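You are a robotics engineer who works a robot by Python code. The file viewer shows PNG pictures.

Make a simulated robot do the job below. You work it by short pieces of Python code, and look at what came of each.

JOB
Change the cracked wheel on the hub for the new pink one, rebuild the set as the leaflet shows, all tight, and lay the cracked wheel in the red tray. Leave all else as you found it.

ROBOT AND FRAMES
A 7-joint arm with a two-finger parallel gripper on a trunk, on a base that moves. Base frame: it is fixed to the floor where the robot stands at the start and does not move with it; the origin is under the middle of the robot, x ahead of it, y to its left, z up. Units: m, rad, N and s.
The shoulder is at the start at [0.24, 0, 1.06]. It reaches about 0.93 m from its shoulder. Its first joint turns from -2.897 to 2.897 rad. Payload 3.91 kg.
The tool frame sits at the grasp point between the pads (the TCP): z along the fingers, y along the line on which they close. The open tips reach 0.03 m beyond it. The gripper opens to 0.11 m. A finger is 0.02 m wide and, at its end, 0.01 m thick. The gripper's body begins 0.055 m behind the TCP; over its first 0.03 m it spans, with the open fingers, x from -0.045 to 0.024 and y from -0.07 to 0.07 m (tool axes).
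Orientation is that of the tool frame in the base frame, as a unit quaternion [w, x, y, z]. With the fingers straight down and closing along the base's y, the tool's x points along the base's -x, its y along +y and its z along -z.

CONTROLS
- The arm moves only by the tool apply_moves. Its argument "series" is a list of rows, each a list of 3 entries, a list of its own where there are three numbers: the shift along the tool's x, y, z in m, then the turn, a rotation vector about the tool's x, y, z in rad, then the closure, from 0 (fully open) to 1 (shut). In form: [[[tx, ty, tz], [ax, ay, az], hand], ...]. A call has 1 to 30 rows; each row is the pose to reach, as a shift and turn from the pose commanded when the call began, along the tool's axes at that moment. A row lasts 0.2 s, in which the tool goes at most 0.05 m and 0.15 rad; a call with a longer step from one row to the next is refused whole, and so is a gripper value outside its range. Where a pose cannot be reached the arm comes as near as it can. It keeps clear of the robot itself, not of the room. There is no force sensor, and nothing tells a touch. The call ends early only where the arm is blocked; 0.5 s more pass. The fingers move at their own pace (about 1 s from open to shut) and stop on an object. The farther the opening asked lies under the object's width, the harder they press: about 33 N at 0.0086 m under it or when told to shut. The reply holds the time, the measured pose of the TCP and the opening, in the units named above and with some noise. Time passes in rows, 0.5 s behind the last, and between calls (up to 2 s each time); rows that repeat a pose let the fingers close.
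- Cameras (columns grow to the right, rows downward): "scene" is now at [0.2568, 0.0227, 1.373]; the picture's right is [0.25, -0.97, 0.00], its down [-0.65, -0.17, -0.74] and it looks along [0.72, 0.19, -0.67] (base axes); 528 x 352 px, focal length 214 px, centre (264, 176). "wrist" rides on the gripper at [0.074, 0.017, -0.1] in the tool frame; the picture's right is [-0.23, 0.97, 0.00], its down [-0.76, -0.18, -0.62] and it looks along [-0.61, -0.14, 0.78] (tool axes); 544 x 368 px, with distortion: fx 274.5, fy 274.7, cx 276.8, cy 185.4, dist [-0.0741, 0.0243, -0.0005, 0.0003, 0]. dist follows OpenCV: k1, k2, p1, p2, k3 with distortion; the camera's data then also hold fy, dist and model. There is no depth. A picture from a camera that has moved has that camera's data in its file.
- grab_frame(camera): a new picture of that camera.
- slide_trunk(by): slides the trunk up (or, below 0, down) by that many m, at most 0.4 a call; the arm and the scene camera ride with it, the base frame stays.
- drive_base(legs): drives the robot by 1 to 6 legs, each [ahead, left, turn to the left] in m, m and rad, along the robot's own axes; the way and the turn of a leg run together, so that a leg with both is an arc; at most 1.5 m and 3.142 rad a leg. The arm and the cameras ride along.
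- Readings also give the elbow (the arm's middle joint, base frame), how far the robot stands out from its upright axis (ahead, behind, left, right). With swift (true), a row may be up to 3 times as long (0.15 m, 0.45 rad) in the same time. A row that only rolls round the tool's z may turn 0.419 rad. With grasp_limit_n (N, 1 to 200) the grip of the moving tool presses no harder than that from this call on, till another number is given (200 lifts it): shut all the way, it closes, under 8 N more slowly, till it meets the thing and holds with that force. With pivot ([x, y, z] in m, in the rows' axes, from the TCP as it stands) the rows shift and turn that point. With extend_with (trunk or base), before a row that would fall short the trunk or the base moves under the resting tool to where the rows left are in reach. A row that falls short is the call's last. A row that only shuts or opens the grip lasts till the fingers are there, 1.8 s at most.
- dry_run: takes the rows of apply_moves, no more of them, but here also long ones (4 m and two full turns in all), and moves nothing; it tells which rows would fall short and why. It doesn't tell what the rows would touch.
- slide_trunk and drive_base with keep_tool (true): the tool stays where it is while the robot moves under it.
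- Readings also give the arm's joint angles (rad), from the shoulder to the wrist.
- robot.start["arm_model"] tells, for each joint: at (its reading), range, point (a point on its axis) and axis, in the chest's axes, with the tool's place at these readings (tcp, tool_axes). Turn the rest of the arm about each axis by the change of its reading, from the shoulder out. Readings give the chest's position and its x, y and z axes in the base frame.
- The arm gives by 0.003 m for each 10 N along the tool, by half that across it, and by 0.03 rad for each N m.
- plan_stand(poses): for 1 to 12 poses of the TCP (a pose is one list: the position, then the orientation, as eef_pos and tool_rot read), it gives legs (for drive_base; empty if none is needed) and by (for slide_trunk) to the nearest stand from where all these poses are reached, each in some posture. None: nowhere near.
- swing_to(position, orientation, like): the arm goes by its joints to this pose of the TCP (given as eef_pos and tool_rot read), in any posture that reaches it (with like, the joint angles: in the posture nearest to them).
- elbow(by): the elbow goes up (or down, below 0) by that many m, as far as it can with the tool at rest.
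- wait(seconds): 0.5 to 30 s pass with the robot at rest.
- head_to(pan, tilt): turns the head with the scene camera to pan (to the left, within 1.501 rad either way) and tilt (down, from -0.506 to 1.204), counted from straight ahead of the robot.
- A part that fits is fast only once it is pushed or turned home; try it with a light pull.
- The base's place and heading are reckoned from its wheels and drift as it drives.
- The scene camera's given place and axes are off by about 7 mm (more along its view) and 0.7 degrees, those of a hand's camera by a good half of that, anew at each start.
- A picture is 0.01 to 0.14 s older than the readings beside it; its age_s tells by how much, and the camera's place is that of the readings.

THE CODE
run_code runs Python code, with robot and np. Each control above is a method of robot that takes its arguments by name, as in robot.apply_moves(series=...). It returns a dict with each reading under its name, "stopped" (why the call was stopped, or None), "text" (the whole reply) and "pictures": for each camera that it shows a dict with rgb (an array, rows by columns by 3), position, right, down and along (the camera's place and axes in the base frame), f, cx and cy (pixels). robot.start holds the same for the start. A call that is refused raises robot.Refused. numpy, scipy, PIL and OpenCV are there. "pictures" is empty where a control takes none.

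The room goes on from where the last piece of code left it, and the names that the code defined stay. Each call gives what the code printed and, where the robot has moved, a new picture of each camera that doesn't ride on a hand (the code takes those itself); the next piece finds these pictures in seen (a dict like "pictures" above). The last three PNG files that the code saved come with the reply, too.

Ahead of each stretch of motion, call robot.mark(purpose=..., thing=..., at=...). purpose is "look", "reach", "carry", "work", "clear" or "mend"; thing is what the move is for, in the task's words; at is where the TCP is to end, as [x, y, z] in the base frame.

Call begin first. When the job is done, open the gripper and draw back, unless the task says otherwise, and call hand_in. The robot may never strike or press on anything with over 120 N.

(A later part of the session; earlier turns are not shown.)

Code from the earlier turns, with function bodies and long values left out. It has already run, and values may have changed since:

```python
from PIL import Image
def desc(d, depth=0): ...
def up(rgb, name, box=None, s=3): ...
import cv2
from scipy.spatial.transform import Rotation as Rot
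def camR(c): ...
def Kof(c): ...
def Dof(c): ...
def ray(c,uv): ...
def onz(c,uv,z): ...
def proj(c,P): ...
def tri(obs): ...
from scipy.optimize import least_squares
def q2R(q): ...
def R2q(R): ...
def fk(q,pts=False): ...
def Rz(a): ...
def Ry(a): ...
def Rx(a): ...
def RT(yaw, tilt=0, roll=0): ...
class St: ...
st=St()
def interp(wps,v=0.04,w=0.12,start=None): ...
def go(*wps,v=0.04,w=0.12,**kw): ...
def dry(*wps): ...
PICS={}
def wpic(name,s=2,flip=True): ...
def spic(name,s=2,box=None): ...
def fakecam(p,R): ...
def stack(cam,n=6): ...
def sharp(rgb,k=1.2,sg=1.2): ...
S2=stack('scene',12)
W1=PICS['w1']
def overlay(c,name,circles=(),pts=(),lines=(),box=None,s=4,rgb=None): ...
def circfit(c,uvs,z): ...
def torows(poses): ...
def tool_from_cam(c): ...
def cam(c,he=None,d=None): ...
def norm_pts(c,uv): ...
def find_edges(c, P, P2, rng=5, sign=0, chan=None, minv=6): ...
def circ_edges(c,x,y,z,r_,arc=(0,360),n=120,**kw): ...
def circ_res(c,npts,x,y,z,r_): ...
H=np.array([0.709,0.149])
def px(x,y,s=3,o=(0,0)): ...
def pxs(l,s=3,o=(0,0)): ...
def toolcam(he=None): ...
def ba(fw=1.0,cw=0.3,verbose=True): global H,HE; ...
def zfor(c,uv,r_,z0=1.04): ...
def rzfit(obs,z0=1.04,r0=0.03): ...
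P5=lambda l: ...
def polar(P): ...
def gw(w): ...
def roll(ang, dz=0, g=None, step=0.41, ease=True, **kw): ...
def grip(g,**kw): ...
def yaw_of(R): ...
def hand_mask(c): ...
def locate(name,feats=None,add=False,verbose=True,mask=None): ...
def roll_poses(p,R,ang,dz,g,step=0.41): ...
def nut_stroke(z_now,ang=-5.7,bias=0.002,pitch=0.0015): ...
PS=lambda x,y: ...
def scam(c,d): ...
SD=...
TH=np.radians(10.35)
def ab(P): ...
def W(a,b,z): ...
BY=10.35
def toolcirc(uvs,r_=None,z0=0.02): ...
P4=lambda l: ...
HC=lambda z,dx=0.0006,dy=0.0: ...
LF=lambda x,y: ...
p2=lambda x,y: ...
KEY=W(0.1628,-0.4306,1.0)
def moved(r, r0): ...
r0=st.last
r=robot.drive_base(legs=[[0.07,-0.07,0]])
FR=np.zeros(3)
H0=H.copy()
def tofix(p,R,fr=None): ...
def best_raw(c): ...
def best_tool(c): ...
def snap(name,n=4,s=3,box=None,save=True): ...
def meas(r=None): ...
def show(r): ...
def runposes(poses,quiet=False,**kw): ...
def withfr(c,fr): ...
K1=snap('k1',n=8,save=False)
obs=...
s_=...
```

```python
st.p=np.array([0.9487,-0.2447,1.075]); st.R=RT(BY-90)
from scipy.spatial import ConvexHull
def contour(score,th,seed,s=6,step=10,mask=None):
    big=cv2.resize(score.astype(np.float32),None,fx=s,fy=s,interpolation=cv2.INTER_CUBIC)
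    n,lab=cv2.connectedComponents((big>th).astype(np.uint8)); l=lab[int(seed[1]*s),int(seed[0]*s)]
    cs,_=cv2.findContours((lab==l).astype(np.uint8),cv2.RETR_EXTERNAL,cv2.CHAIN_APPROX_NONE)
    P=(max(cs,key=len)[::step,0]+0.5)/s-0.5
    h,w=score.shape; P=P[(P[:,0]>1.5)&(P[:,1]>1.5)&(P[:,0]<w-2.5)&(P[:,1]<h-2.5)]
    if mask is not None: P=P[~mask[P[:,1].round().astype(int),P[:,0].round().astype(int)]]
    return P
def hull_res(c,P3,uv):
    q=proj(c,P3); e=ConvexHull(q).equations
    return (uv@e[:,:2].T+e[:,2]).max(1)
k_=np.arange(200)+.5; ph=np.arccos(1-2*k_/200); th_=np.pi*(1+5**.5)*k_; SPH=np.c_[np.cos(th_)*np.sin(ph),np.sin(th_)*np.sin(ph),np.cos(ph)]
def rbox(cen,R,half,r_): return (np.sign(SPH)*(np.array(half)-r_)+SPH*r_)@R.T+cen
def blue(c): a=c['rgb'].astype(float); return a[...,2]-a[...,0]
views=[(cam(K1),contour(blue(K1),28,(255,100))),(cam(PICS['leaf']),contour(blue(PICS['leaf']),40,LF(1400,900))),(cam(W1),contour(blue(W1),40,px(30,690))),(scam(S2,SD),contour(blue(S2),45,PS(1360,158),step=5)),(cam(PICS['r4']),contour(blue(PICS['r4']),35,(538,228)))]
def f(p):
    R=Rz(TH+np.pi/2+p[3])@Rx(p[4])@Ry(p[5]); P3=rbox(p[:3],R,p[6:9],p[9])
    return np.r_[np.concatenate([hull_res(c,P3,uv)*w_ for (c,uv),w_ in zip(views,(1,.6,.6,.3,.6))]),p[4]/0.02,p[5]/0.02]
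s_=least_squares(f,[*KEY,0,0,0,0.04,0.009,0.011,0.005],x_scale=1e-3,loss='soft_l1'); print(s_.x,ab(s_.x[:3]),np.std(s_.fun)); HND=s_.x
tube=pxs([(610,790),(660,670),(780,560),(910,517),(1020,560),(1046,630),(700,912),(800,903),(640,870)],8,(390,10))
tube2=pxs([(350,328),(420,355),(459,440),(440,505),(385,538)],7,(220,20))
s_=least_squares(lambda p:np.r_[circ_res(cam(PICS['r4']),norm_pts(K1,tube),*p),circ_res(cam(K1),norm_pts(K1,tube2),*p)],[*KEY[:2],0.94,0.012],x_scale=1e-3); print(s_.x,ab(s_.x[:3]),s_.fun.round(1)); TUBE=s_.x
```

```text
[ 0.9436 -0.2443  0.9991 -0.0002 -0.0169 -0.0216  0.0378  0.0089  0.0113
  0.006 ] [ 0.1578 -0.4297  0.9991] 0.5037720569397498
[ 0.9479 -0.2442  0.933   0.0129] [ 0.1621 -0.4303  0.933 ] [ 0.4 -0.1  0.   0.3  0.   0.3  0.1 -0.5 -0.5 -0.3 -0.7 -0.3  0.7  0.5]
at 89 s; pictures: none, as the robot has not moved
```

```python
ck=cam(K1); print(ck['tp'],ck['tR'][:,2])
xy=st.p[:2]+(TUBE[:2]-ck['tp'][:2]); print(xy)
r=go((np.r_[xy,1.03],None,gw(0.042),0.025),(np.r_[xy,0.985],None,gw(0.042),0.015))
c=snap('k2',s=2)
r=grip(1.0)
c=snap('k3',s=2); KEYCMD=(st.p.copy(),st.R.copy()); KEYP=best_tool(c); print(KEYP)
```

```text
[ 0.949  -0.2455  1.0735] [-0.0002  0.0017 -1.    ]
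[ 0.9476 -0.2434]
t 90.1 pos [ 0.9484 -0.244   0.9822] err_mm [ 0.8 -0.6 -2.8] rot err [0.    0.    0.003] w 0.0421 stop None q [0.778, 1.646, -1.587, 1.025, -1.499, 1.597, -1.506]
t 91.2 pos [ 0.9483 -0.244   0.9825] err_mm [ 0.7 -0.6 -2.5] rot err [ 0.002 -0.001  0.003] w 0.0172 stop None q [0.778, 1.646, -1.585, 1.025, -1.499, 1.595, -1.506]
(array([ 0.9487, -0.2438,  0.9833]), array([[-0.1825,  0.9832,  0.0014],
       [ 0.9832,  0.1825,  0.0011],
       [ 0.0008,  0.0016, -1.    ]]))
at 91 s; pictures: scene, k2.png, k3.png
```

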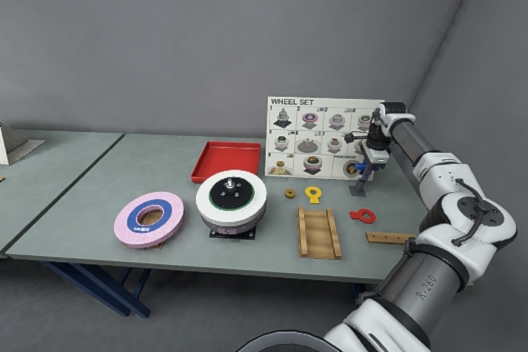

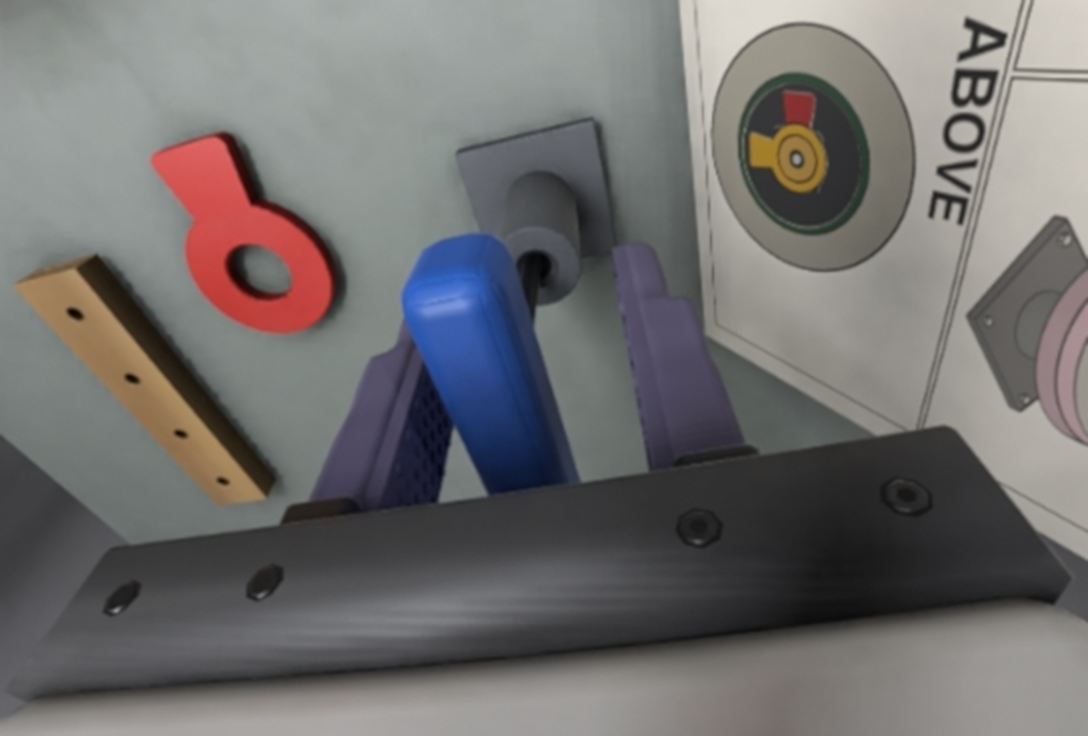

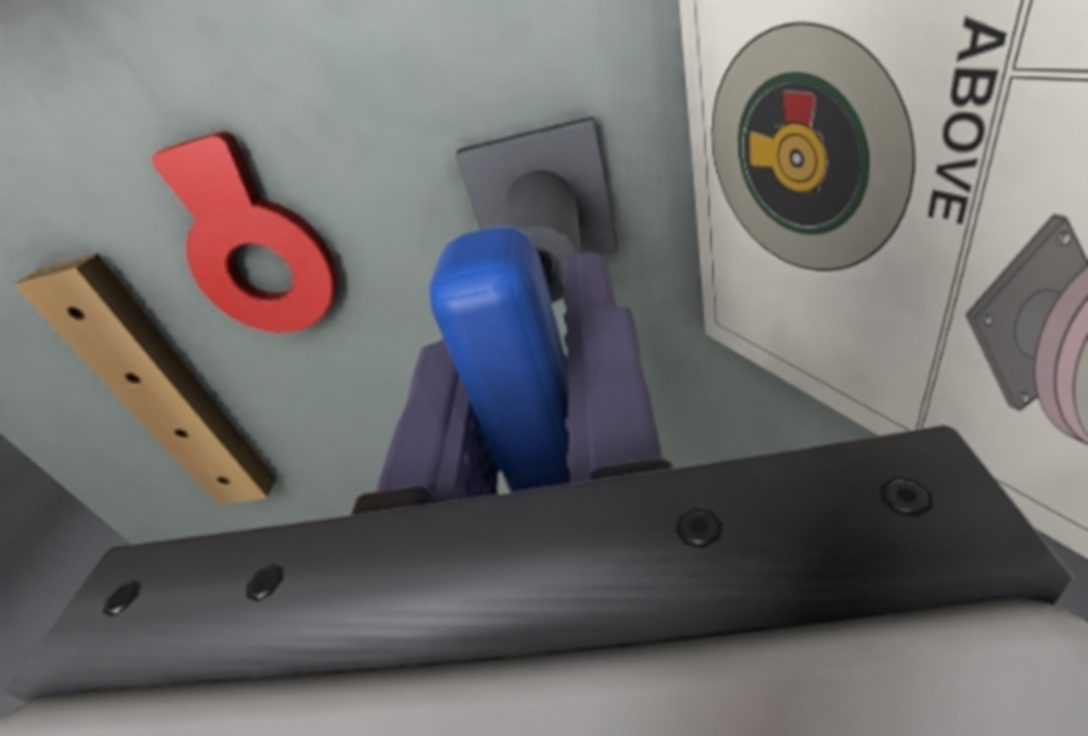

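```python
robot.mark(purpose='carry',thing='hex key to the flange screws',at=[0.695,0.127,1.125])
r=go((np.r_[xy,1.0],None,1.0,0.008),(np.r_[xy,1.06],None,1.0,0.02),(W(0.11,-0.36,1.12),RT(-105),1.0),w=0.14)
c=snap('k4',n=8,box=(220,60,320,160),s=10)
S4=stack('scene',10); up(sharp(S4['rgb'],0.6),'c.png',box=(310,100,400,200),s=10)
```

```text
t 93.5 pos [ 0.8851 -0.1855  1.121 ] err_mm [ 1.  -1.1  1. ] rot err [ 0.004 -0.005 -0.002] w 0.0172 stop None q [0.89, 1.85, -1.454, 1.326, -1.323, 1.744, -0.834]
distinct 10
at 93 s; pictures: scene, k4.png, c.png
```

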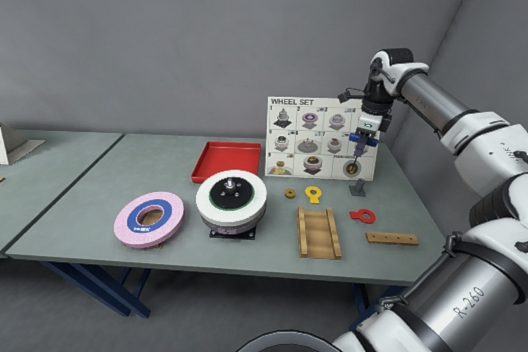

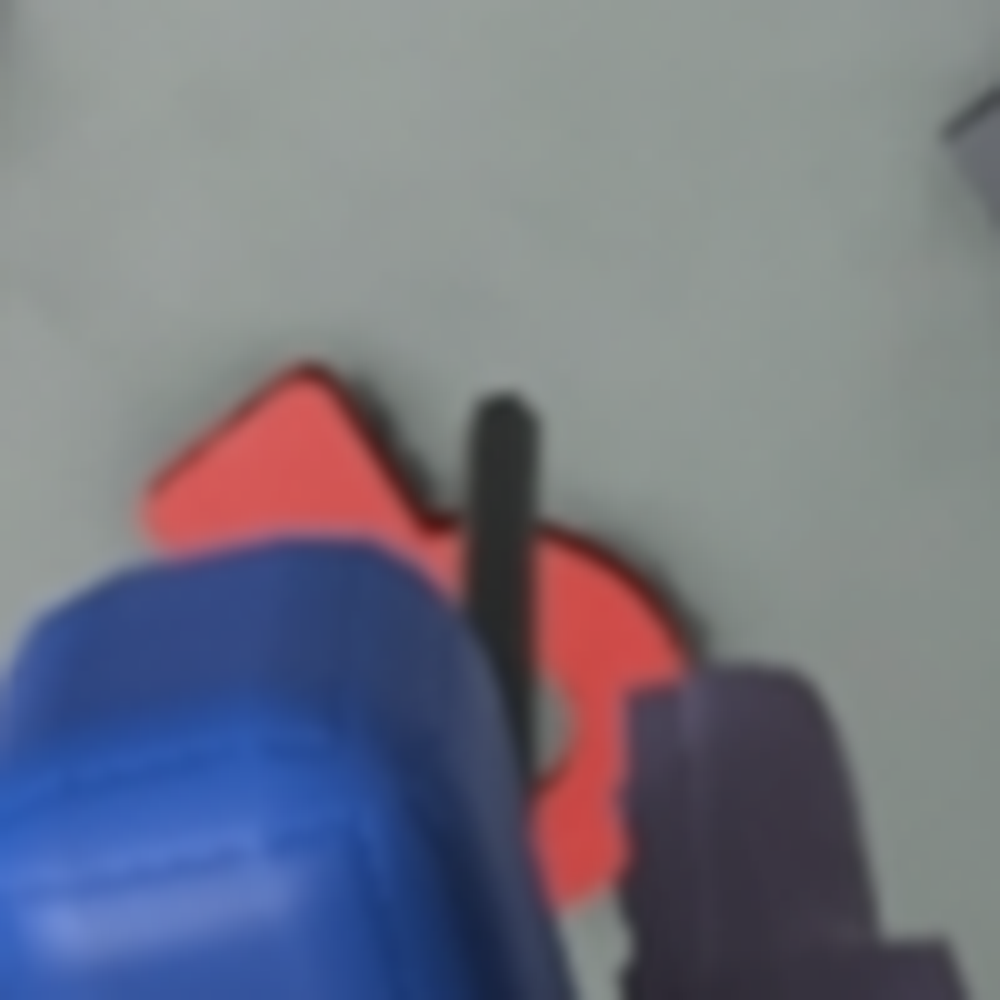

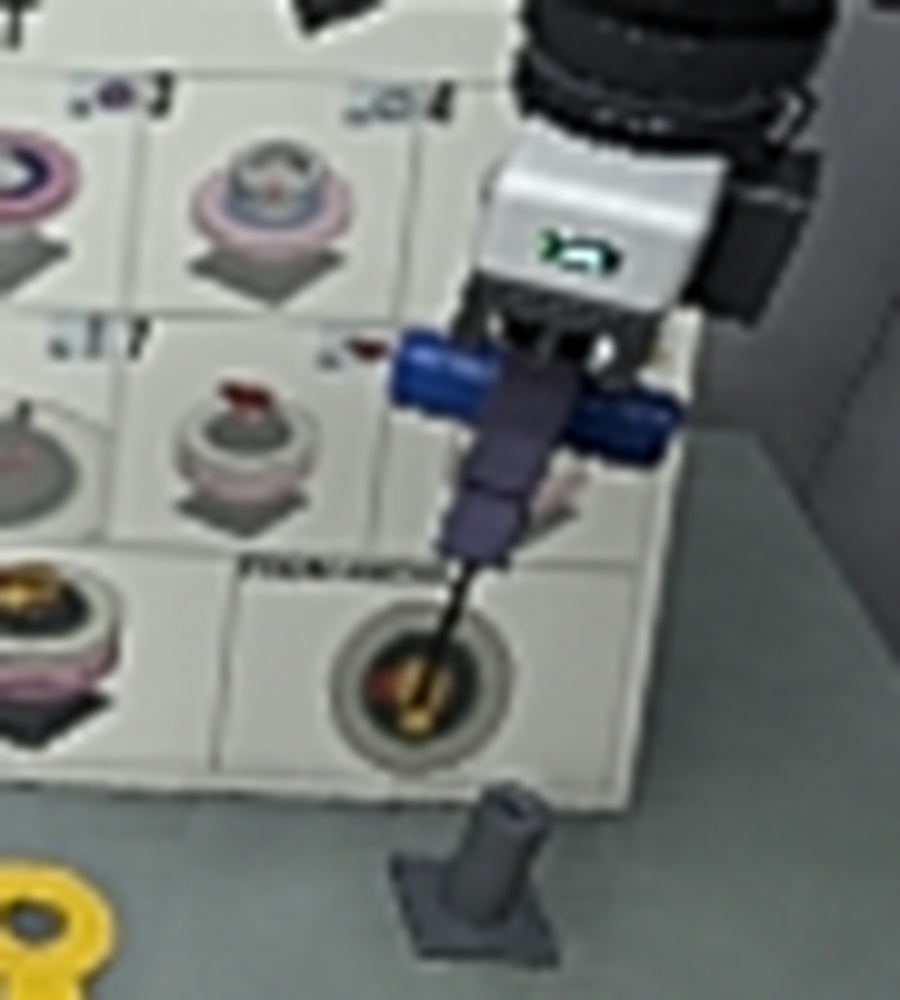

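```python
tc=toolcam(); TIPUV=px(506,424,10,(220,60))
for z in (0.095,0.098,0.1,0.102,0.104): print(onz(tc,TIPUV,z))
print(onz(tc,px(497,600,10,(220,60)),0.06),proj(tc,[[0,0,z] for z in (0.05,0.06,0.08,0.1)]),px(497,600,10,(220,60)))
ck=PICS['k3']; uv=contour(blue(ck),28,(245,160),mask=None); uv=uv[(uv[:,1]<170)]
s_=least_squares(lambda p:hull_res(tc,rbox(p[:3],Ry(p[3]),HND[6:9],HND[9]),uv),[0,0,-0.015,0],x_scale=1e-3,loss='soft_l1'); print(s_.x,np.std(s_.fun))
SC={k:np.r_[H+0.028*np.array([np.cos(np.radians(a)),np.sin(np.radians(a))]),1.022] for k,a in enumerate((235.35,55.35,145.35,325.35))}
wps=[(W(0.03,-0.15,1.18),RT(-140),1.0),(np.r_[SC[0][:2],1.18],RT(-180),1.0)]
dry(*wps,(np.r_[SC[0][:2],1.14],RT(-265)),(np.r_[SC[0][:2],1.12],RT(-265)),(None,RT(-150)),(None,RT(-50)),(None,RT(50)))
```

```text
[ 0.0008 -0.0002  0.095 ]
[-0.0003 -0.0005  0.098 ]
[-0.0011 -0.0007  0.1   ]
[-0.0018 -0.001   0.102 ]
[-0.0025 -0.0012  0.104 ]
[0.0031 0.0006 0.06  ] [[269.1563 131.7499]
 [269.5412 124.281 ]
 [270.2133 111.2934]
 [270.7801 100.3924]] [269.25 119.55]
[-0.0002 -0.0001 -0.0158 -0.0416] 0.37221194813579916
every row is in reach
at 93 s; pictures: scene
```

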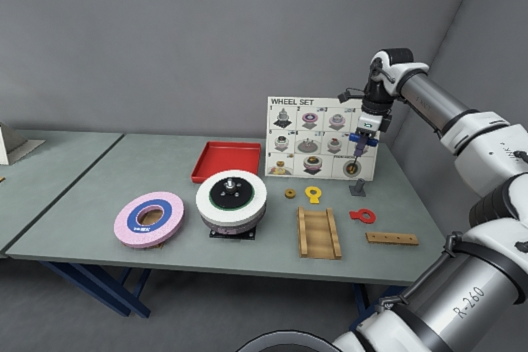

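```python
r=go(*wps,w=0.14)
c=snap('k5',n=8,box=(190,0,350,130),s=8); cc=locate('k5')
r=go((np.r_[SC[0][:2],1.16],RT(-225),1.0),(np.r_[SC[0][:2],1.135],RT(-268),1.0),w=0.149)
c=snap('k6',n=8,box=(190,30,350,160),s=8); cc=locate('k6'); print(r['text'].split('\n')[6])
```

```text
t 96.1 pos [0.6965 0.1261 1.1775] err_mm [ 1.3 -0.9 -2.5] rot err [0.004 0.    0.004] w 0.0172 stop None q [0.574, 2.028, -1.274, 1.841, -1.047, 1.703, 1.37]
k5 tool [0.6954 0.1274 1.1788] -cmd [ 0.12  0.46 -1.25] -H [-15.8  -22.57] z axis [ 0.0009  0.0027 -1.    ] yaw -179.77 d [-0.2  0.4  0.8 -0.3 -0.2  0. ] [('white', 53), ('green', 72)]
t 99.0 pos [0.6955 0.1262 1.1335] err_mm [ 0.3 -0.8 -1.5] rot err [ 0.003 -0.003 -0.001] w 0.0172 stop None q [0.585, 1.988, -1.346, 1.918, -1.103, 1.621, 2.93]
k6 tool [0.6949 0.1266 1.1335] -cmd [-0.37 -0.34 -1.47] -H [-16.29 -23.37] z axis [ 0.0015  0.0017 -1.    ] yaw 92.0 d [-0.3 -0.1  0.3 -0.2  0.2  0. ] [('white', 64), ('green', 77)]
joints allow a turn about the tool's z of: [0.175, -5.934]
at 99 s; pictures: scene, k5.png, k6.png
```

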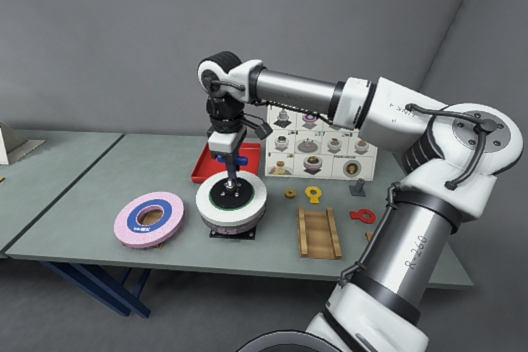

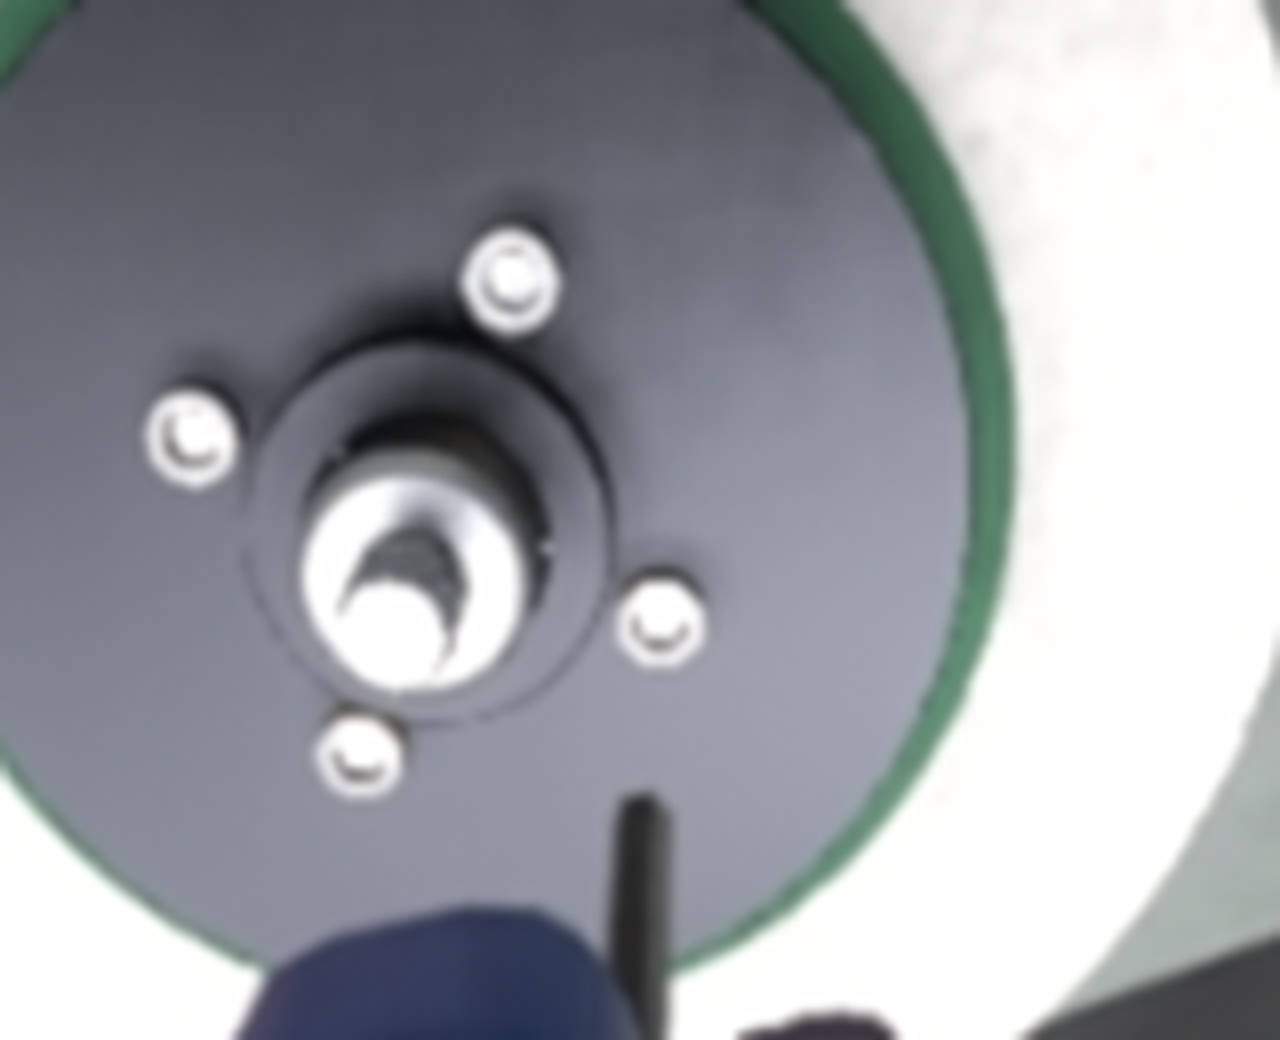

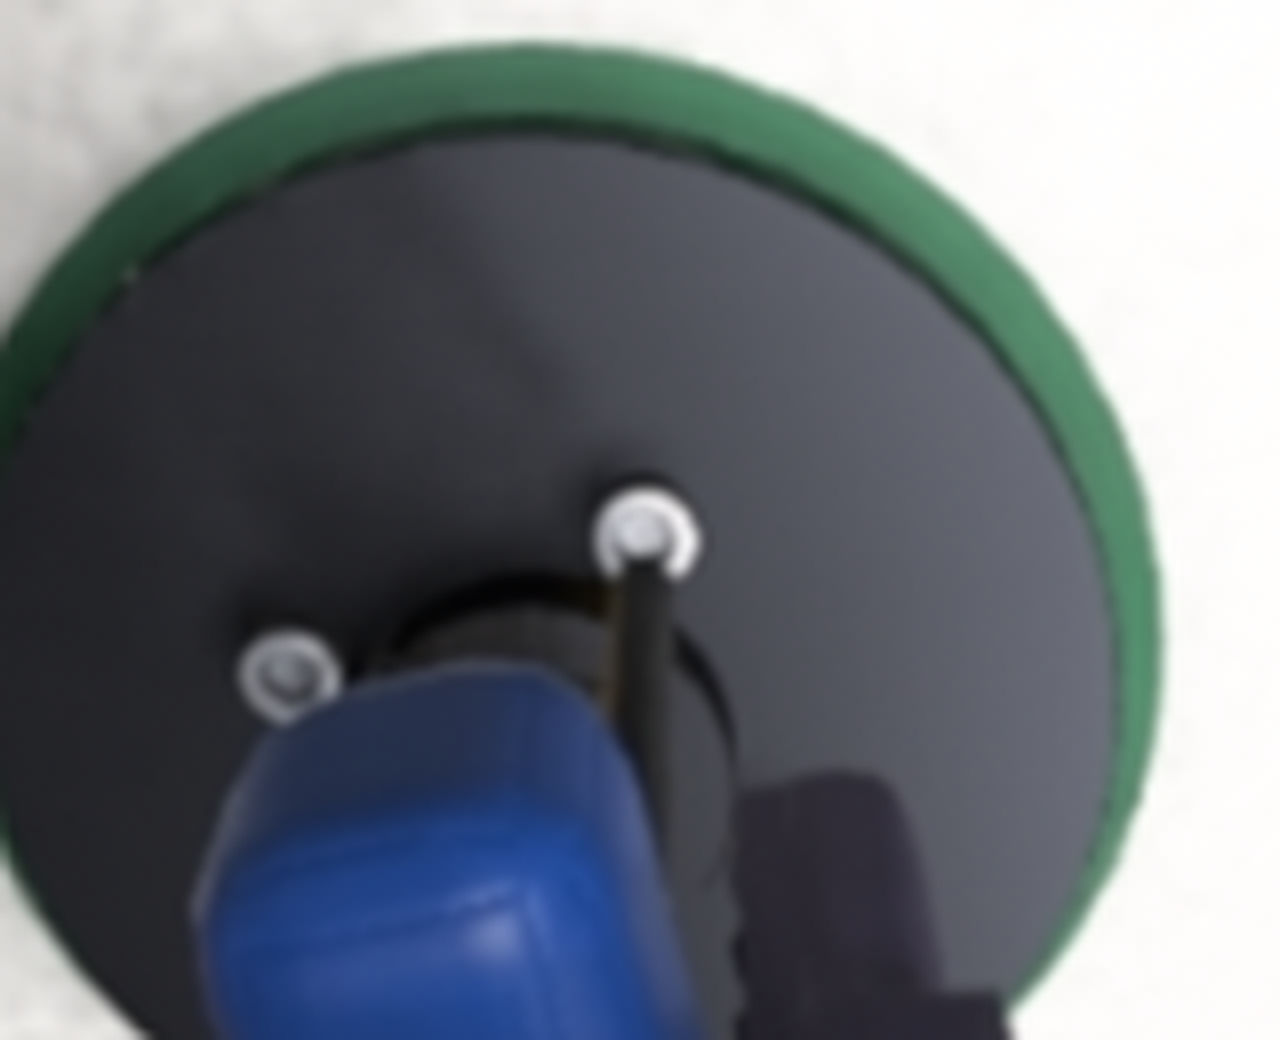

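```python
c5,c6,cr3=cam(PICS['k5']),cam(PICS['k6']),cam(PICS['r3'])
Q5=lambda x,y:px(x,y,8,(190,0)); Q6=lambda x,y:px(x,y,8,(190,30))
for o in [[(c5,Q5(661,623)),(c6,Q6(646,539))],[(c5,Q5(511,280)),(c6,Q6(290,676))],[(c5,Q5(193,437)),(cr3,px(516,225,3,(120,0)))]]:
    P,e=tri(o); print(P,polar(P),e)
for z in (1.022,1.024): print([polar(onz(c5,Q5(*u_),z)) for u_ in [(661,623),(193,437),(360,757),(511,280)]])
print('boss',rzfit([(c5,pxs([(420,341),(243,535),(610,520),(450,722),(560,400),(290,385)],8,(190,0))),(c6,pxs([(520,604),(730,745),(410,640)],8,(190,30)))],1.028,0.02))
print('flange top',rzfit([(c6,pxs([(540,133),(1115,650),(900,250),(200,235),(1060,960)],8,(190,30))),(c5,pxs([(970,470),(900,770),(860,130)],8,(190,0)))],1.018,0.06))
def zoom(name,c,uv,h=12,s=40,k=1.5):
    a=sharp(c['rgb'],k,1.0); u0,v0=int(round(uv[0])),int(round(uv[1]))
    return Image.fromarray(a).crop((u0-h,v0-h,u0+h,v0+h)).resize((2*h*s,2*h*s),Image.BICUBIC)
def rect(c,P,half=0.007,n=420,k=1.5,yaw=0):
    # the picture laid flat on the plane through P: x to the right, y up
    g=np.linspace(-half,half,n); X,Y=np.meshgrid(g,-g); D=np.c_[X.ravel(),Y.ravel(),0*X.ravel()]@Rz(yaw).T
    uv=proj(c,np.array(P)+D).astype(np.float32).reshape(n,n,2)
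    return cv2.remap(sharp(c['rgb'],k,1.0) if k else c['rgb'],uv[...,0],uv[...,1],cv2.INTER_CUBIC)
Image.fromarray(np.vstack([np.hstack([rect(c_,np.r_[SC[k][:2],1.023]) for k in range(4)]) for c_ in (c5,c6)])).save('a.png')
```

```text
[0.6958 0.1276 1.0238] (np.float64(0.0272), np.float64(-124.5)) [array([-0. ,  0.1]), array([-0.1, -0.1])]
[0.7335 0.1346 1.0238] (np.float64(0.0271), np.float64(-34.5)) [array([ 0. , -0.1]), array([0.1, 0. ])]
[0.7262 0.1722 1.0232] (np.float64(0.0269), np.float64(55.9)) [array([0., 0.]), array([ 0., -0.])]
[(np.float64(0.0273), np.float64(-125.4)), (np.float64(0.027), np.float64(56.6)), (np.float64(0.0279), np.float64(145.9)), (np.float64(0.0267), np.float64(-34.4))]
[(np.float64(0.0272), np.float64(-124.2)), (np.float64(0.0268), np.float64(55.4)), (np.float64(0.0272), np.float64(146.0)), (np.float64(0.0271), np.float64(-34.5))]
boss (array([1.0275, 0.0201]), array([-0.2, -0.2, -0.1, -0.1,  0.6,  0.6, -0.3, -0.4,  0.1]))
flange top (array([1.02  , 0.0601]), array([ 0.4, -1.1,  1.2, -0.7,  1. , -0.7,  0.3, -0.4]))
at 99 s; pictures: a.png
```

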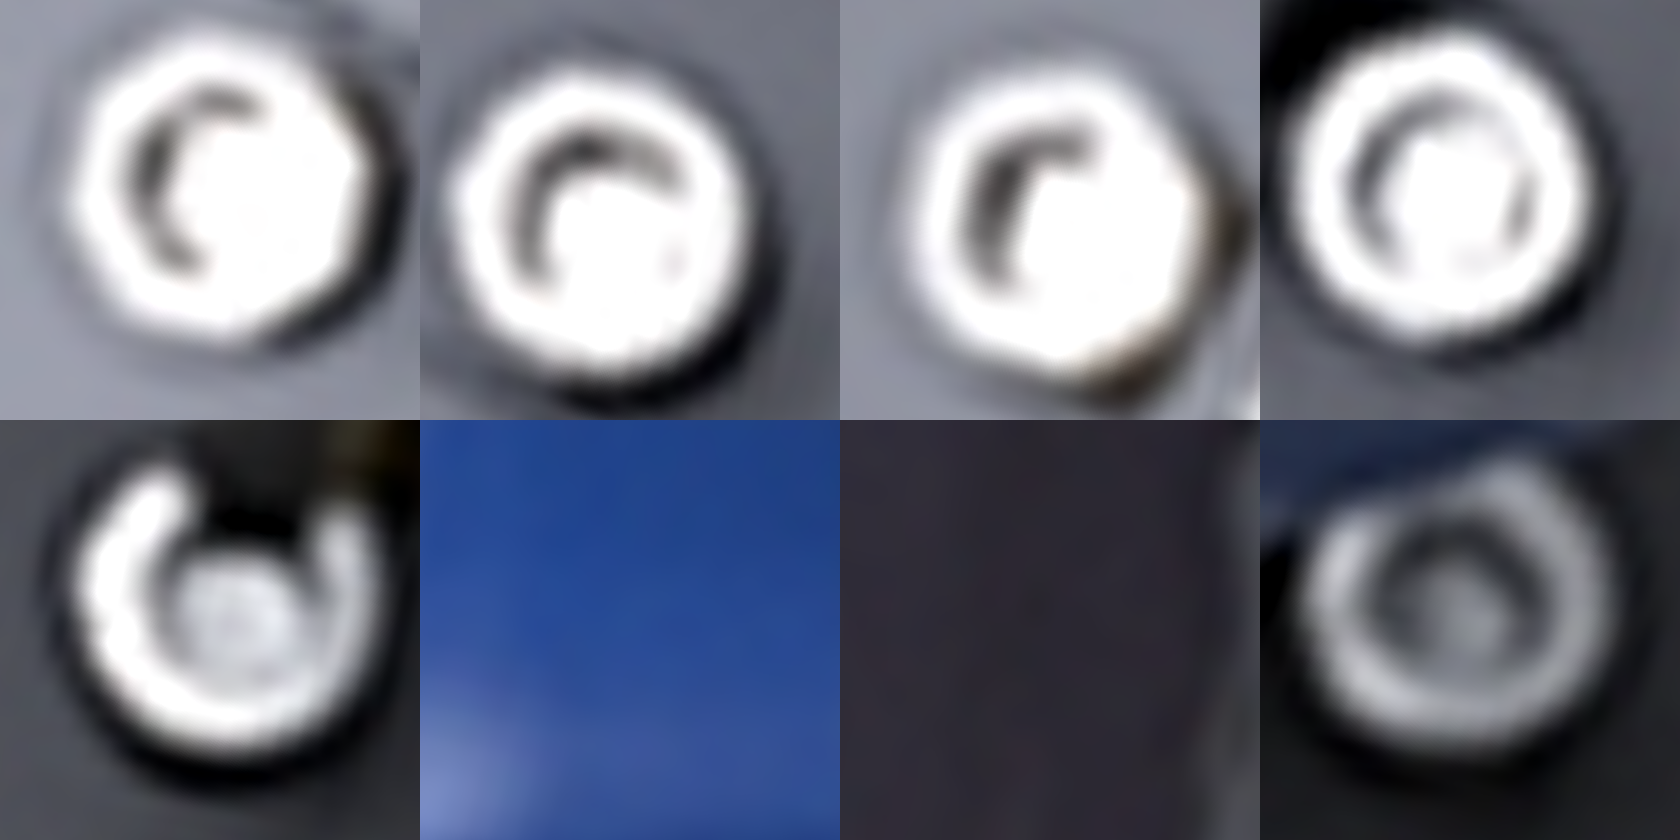

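```python
SA=[235.5,55.5,145.5,325.5]; ZH=1.0238
SC={k:np.r_[H+0.027*np.array([np.cos(np.radians(a)),np.sin(np.radians(a))]),ZH] for k,a in enumerate(SA)}
TIP=np.array([-0.0003,-0.0005,0.098])
def tipw(cc): return cc['tp']+cc['tR']@TIP
robot.mark(purpose='work',thing='loosen the flange screws with the key',at=(SC[0]+[0,0,0.095]).tolist())
t=tipw(c6); print(t,SC[0])
r=go((st.p+(SC[0]+[0,0,0.003]-t),None,1.0,0.005))
BOXK=(245,80,295,125)
c=snap('k7',n=8,box=BOXK,s=16); cc=locate('k7'); print('tip-screw',(tipw(cc)-SC[0])*1000)
```

```text
[0.6955 0.1271 1.0355] [0.6959 0.1277 1.0238]
t 99.6 pos [0.6955 0.1257 1.1238] err_mm [-0.1 -1.9 -2.5] rot err [ 0.003 -0.003  0.005] w 0.0172 stop None q [0.586, 1.981, -1.36, 1.932, -1.115, 1.607, 2.932]
k7 tool [0.6947 0.1265 1.1248] -cmd [-0.92 -1.07 -1.5 ] -H [-16.47 -23.46] z axis [ 0.0016  0.0016 -1.    ] yaw 92.25 d [-0.1  0.   0.5 -0.3  0.3  0. ] [('white', 63), ('green', 75)]
tip-screw [-0.5353 -0.7399  2.9686]
at 100 s; pictures: scene, k7.png
```

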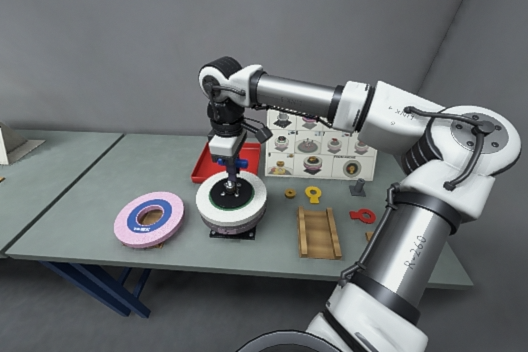

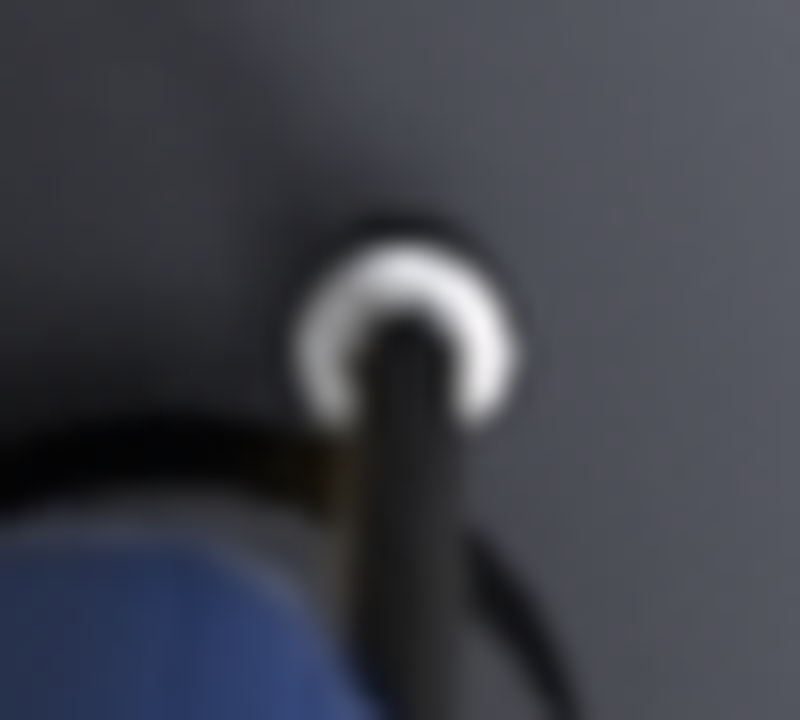

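```python
r=go((st.p+[0.0006,0.0008,-0.007],None,1.0,0.003))
c=snap('k8',n=8,box=BOXK,s=16); cc=locate('k8'); print('tip-screw',(tipw(cc)-SC[0])*1000)
```

```text
t 100.4 pos [0.6948 0.1263 1.1232] err_mm [-1.4 -2.1  3.9] rot err [-0.003 -0.009  0.005] w 0.0172 stop None q [0.581, 1.981, -1.367, 1.936, -1.124, 1.602, 2.936]
k8 tool [0.6945 0.1274 1.1229] -cmd [-1.71 -1.02  3.65] -H [-16.67 -22.62] z axis [ 0.0076 -0.0036 -1.    ] yaw 92.26 d [-0.2  0.9  0.4 -0.1  0.6  0. ] [('white', 64), ('green', 75)]
tip-screw [-0.1442 -0.398   1.1266]
at 100 s; pictures: scene, k8.png
```

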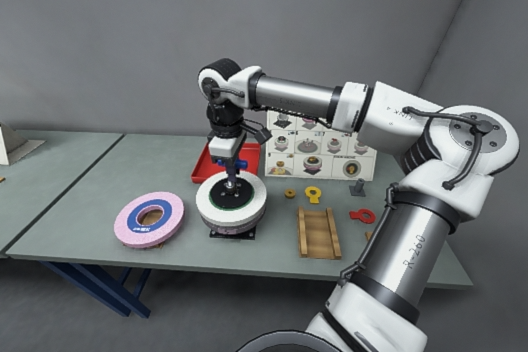

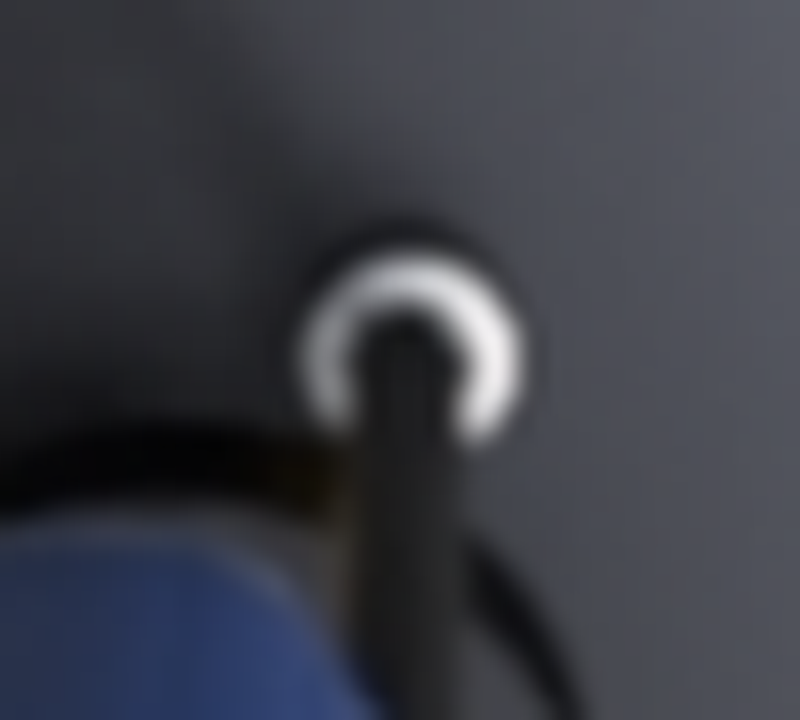

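```python
r=runposes(roll_poses(st.p,st.R,-1.05,0,1.0,step=0.13))
c=snap('k9',n=8,box=BOXK,s=16); cc=locate('k9'); print('tip-screw',(tipw(cc)-SC[0])*1000)
```

```text
t 102.8 pos [0.6959 0.1274 1.1197] err_mm [-0.3 -1.   0.4] rot err [-0.005 -0.005  0.001] w 0.0172 stop None q [0.541, 1.836, -1.281, 1.932, -1.22, 1.742, 1.944]
k9 tool [0.6955 0.1274 1.1205] -cmd [-0.7  -1.02  1.19] -H [-15.65 -22.62] z axis [ 0.0067 -0.0062 -1.    ] yaw 152.27 d [ 0.2  0.2  0.1 -0.3 -1.3 -0. ] [('white', 50), ('green', 75)]
tip-screw [ 0.2671 -0.3904 -1.3415]
at 103 s; pictures: scene, k9.png
```

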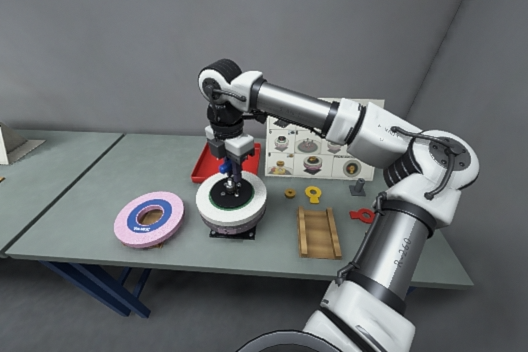

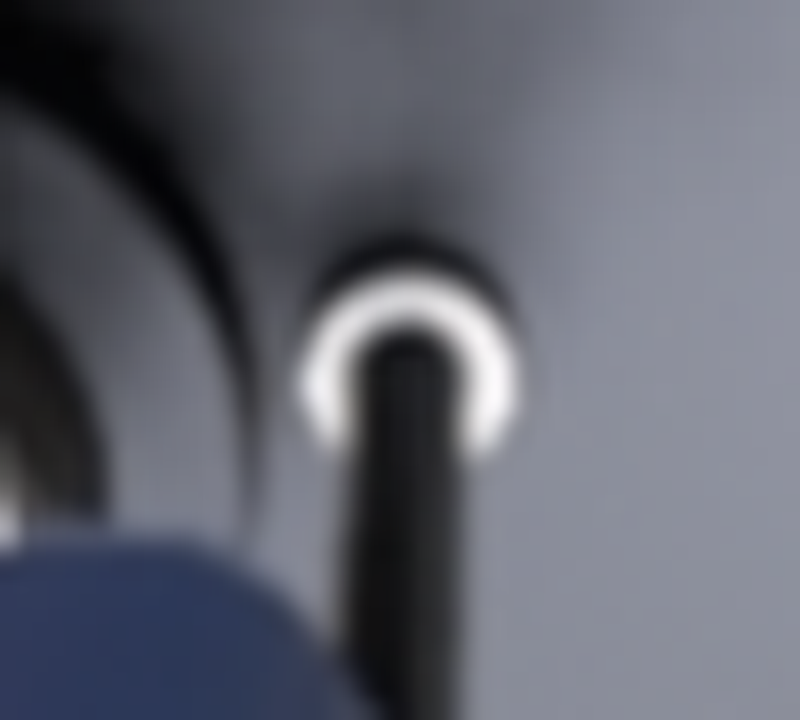

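```python
r=runposes(roll_poses(st.p,st.R,-4.6,0.001,1.0,step=0.36))
c=snap('k10',n=8,box=(205,50,335,150),s=8); cc=locate('k10'); print('tip-screw',(tipw(cc)-SC[0])*1000); print(r['text'].split('\n')[6])
```

```text
t 105.9 pos [0.6959 0.1272 1.1206] err_mm [-0.3 -1.2  0.3] rot err [-0.001 -0.003 -0.   ] w 0.0172 stop None q [0.525, 1.785, -1.251, 1.934, -1.253, 1.785, -2.637]
k10 tool [0.695  0.1278 1.1213] -cmd [-1.23 -0.59  1.07] -H [-16.19 -22.18] z axis [ 0.0023 -0.0032 -1.    ] yaw 55.75 d [ 0.1  0.4  0.8  0.  -0.4  0. ] [('white', 62), ('green', 75)]
tip-screw [-0.0866 -0.2754 -0.4587]
joints allow a turn about the tool's z of: [5.76, -0.349]
at 106 s; pictures: scene, k10.png
```

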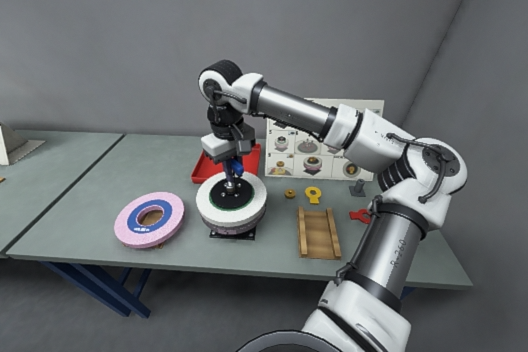

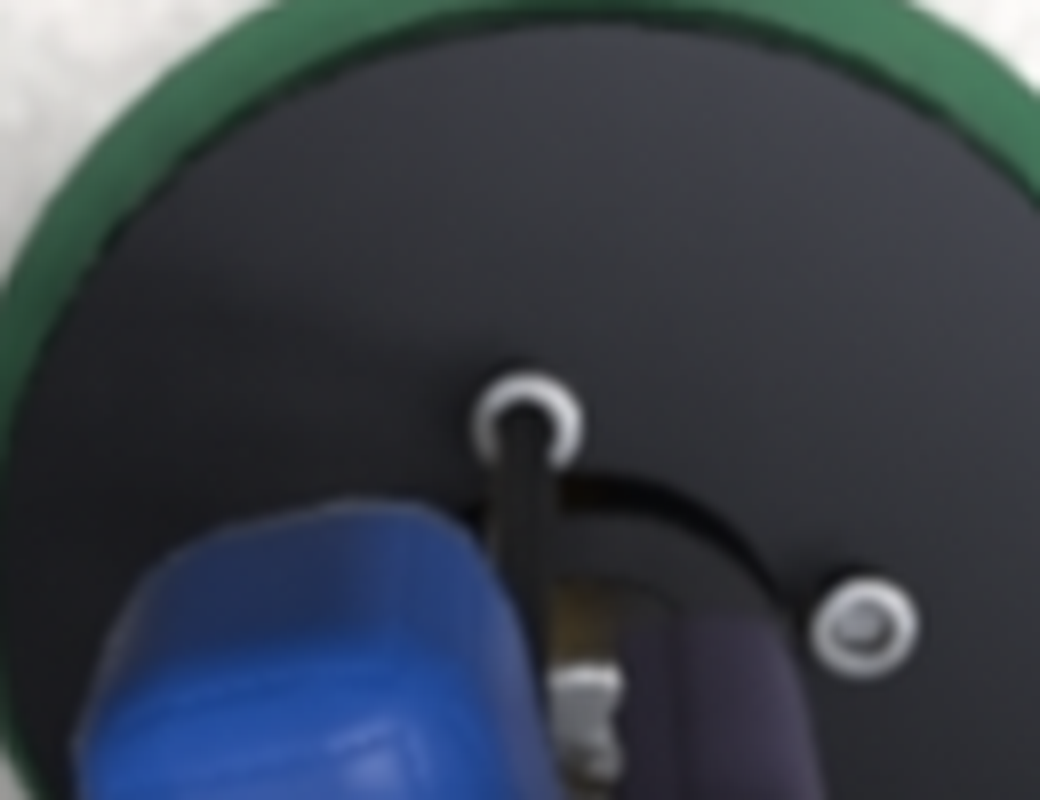

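```python
TIP=np.array([-0.0004,-0.0005,0.0993])
ZB=1.1204   # TCP height with the key at the bottom of a seated screw's socket
cnt=[0]
def look(k=None,name=None,save=False,n=3,box=(205,50,335,150),s=6):
    cnt[0]+=1; name=name or 'x%d'%cnt[0]
    snap(name,n=n,save=save,box=box,s=s); cc=locate(name,verbose=False)
    if k is not None: print('  screw',k,'tip off',((tipw(cc)-SC[k])[:2]*1000).round(2),'rise',round((cc['tp'][2]-ZB)*1000,2),'-cmd',((cc['tp']-st.p)*1000).round(2),'tilt',(cc['tR'][:2,2]*1000).round(1),'yaw lag',round((yaw_of(cc['tR'])-yaw_of(st.R)+180)%360-180,2),'j7',st.last['joint angles'][6],'w',st.last['gripper_width'])
    return cc
def key_back(ang,rise):
    zc=ZB+rise+0.0075
    ps=interp([(np.r_[st.p[:2],zc],None,1.0,0.004)]); p,R,_=ps[-1]
    ps+=roll_poses(p,R,ang,0,1.0)
    return runposes(ps,quiet=True)
def key_turn(k,cc,ang,rise,gain=0.8,press=0.0015,slow=0.36,step=0.41):
    d=(SC[k]-tipw(cc))[:2]*gain if cc is not None else np.zeros(2)
    ps=interp([(np.r_[st.p[:2]+d,ZB+rise+0.004],None,1.0,0.004),(np.r_[st.p[:2]+d,ZB+rise-press+0.0007],None,1.0,0.003)]); p,R,_=ps[-1]
    sg=np.sign(ang); n=int(round(slow/0.12))
    ps+=[(p,R@Rz(sg*slow*(i+1)/n),1.0) for i in range(n)]; p,R,_=ps[-1]
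    ps+=roll_poses(p,R,ang-sg*slow,-ang/2/np.pi*0.001,1.0,step=step)
    return runposes(ps,quiet=True)
key_back(5.45,0.0009); cc=look(0,'a',True)
key_turn(0,cc,-5.45,0.0009); cc=look(0,'b',True)
```

```text
screw 0 tip off [0.13 0.39] rise 6.96 -cmd [-0.21 -0.38 -1.44] tilt [-4.  -3.9] yaw lag 0.27 j7 2.724 w 0.0172
  screw 0 tip off [ 0.05 -0.26] rise 1.66 -cmd [-1.24 -0.96  0.7 ] tilt [4.2 3.1] yaw lag 0.17 j7 -2.653 w 0.0172
at 115 s; pictures: scene, a.png, b.png
```

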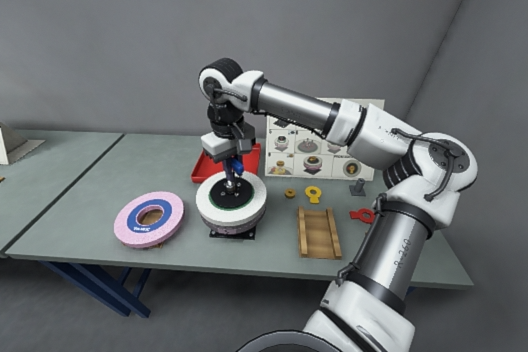

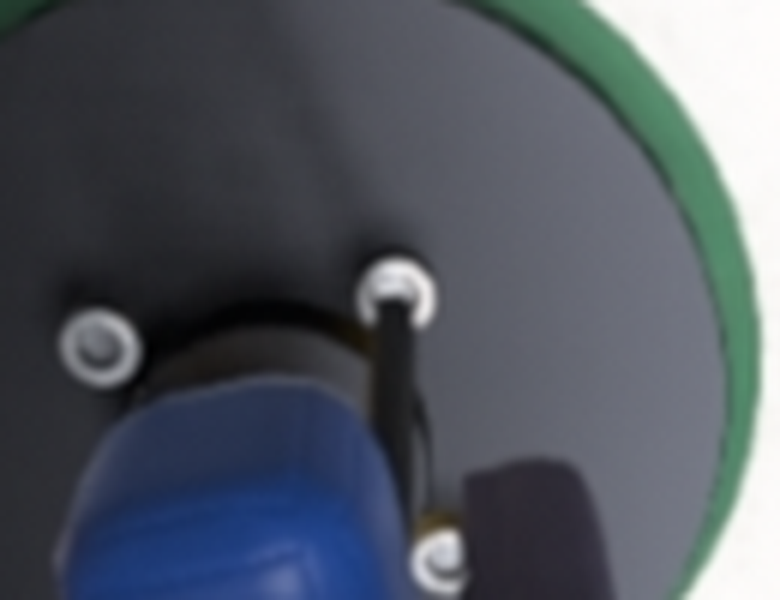

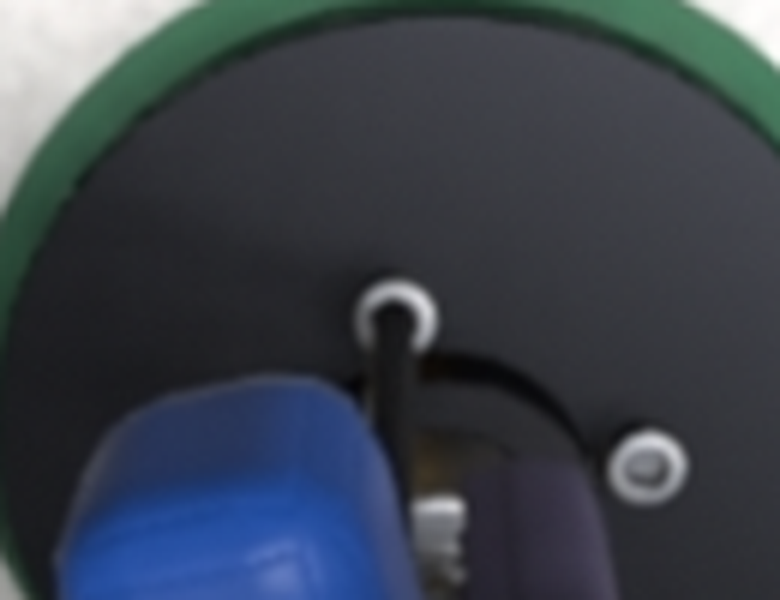

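```python
rise=0.0017
for i in range(5):
    key_back(5.45,rise); cc=look(0)
    key_turn(0,cc,-5.45,rise); cc=look(0,'b',True)
    new=cc['tp'][2]-ZB; d=new-rise; rise=new
    if d<0.00045 or d>0.0014: break
```

```text
screw 0 tip off [-0.28  0.  ] rise 7.79 -cmd [-0.77 -0.55 -1.41] tilt [-1.4 -3. ] yaw lag 0.11 j7 2.735 w 0.0172
  screw 0 tip off [ 0.11 -0.28] rise 2.55 -cmd [-1.19 -1.02  0.78] tilt [2.  3.5] yaw lag 0.18 j7 -2.648 w 0.0172
  screw 0 tip off [ 0.35 -0.01] rise 8.55 -cmd [-0.8  -0.68 -1.5 ] tilt [ 2.9 -1.7] yaw lag 0.04 j7 2.744 w 0.0172
  screw 0 tip off [ 0.07 -0.3 ] rise 3.38 -cmd [-1.1  -0.82  0.76] tilt [3.6 1.3] yaw lag 0.18 j7 -2.642 w 0.0172
  screw 0 tip off [0.04 0.51] rise 9.59 -cmd [-0.86  0.03 -1.29] tilt [ 3.3 -3.8] yaw lag 0.28 j7 2.726 w 0.0172
  screw 0 tip off [-0.27 -0.15] rise 4.03 -cmd [-1.07 -0.52  0.58] tilt [0.1 3.8] yaw lag 0.09 j7 -2.655 w 0.0172
  screw 0 tip off [-0.04 -0.11] rise 10.63 -cmd [-0.96 -0.48 -0.89] tilt [ 3.8 -0.7] yaw lag 0.03 j7 2.735 w 0.0172
  screw 0 tip off [ 0.13 -0.81] rise 2.84 -cmd [-0.77 -1.01 -1.25] tilt [0.8 1.4] yaw lag -0.42 j7 -2.639 w 0.0179
at 149 s; pictures: scene, b.png
```

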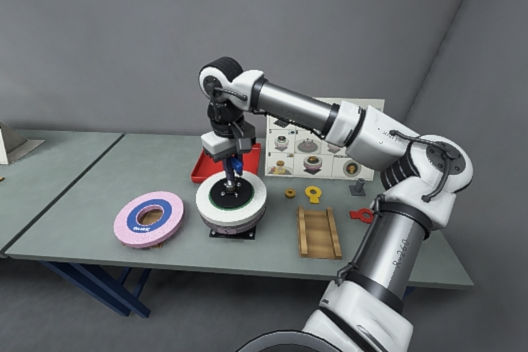

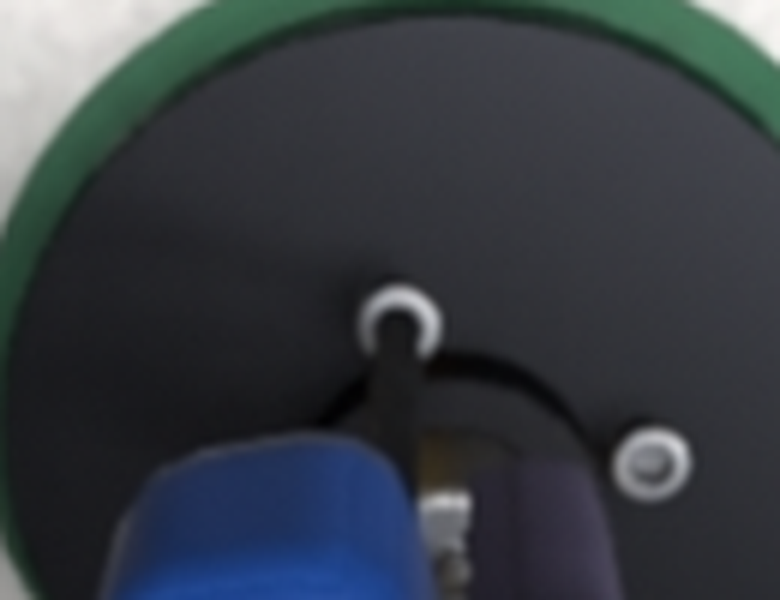

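```python
c=snap('k11',n=8,box=(200,70,340,260),s=6); cc=locate('k11')
def fit_handle(c,p0=(0,0,-0.015,0,0,0),verbose=True):
    uv=contour(blue(c),22,(250,170),mask=None); uv=uv[(uv[:,1]<175)&(uv[:,0]<283)]
    s_=least_squares(lambda p:np.r_[hull_res(tc,rbox(p[:3],Ry(p[3])@Rz(p[4])@Rx(p[5]),HND[6:9],HND[9]),uv),p[1]/0.0002,p[4]/0.02,p[5]/0.02],p0,x_scale=1e-3,loss='soft_l1')
    if verbose: print(s_.x,np.std(s_.fun))
    return s_.x
for n in ('k3','k6','k10','x%d'%(cnt[0]-1),'k11'): print(n,end=' '); fit_handle(PICS[n])
up(PICS['k10']['rgb'],'a.png',box=(200,70,340,260),s=6)
S5=stack('scene',10); up(sharp(S5['rgb'],0.6),'c.png',box=(195,130,275,220),s=11)
```

```text
k11 tool [0.6953 0.1267 1.1232] -cmd [-0.77 -1.01 -1.28] -H [-15.89 -23.24] z axis [ 0.001   0.0014 -1.    ] yaw 55.3 d [-0.4  0.4  0.2 -0.4 -0.6  0. ] [('white', 62), ('green', 75)]
k3 [ 0.0007  0.0001 -0.0177 -0.0392  0.0151  0.0084] 0.40687083889123093
k6 [-0.0005  0.0003 -0.0149  0.0034  0.0027 -0.0142] 0.4123393750133179
k10 [-0.0003  0.0001 -0.0157 -0.0261  0.0084 -0.0244] 0.2928480707454298
x9 [-0.0005  0.0002 -0.0146  0.0227  0.0079 -0.0117] 0.43423215000677146
k11 [-0.0035  0.0001 -0.0172 -0.0081  0.0496 -0.0228] 0.4009629806734965
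distinct 10
at 149 s; pictures: k11.png, a.png, c.png
```

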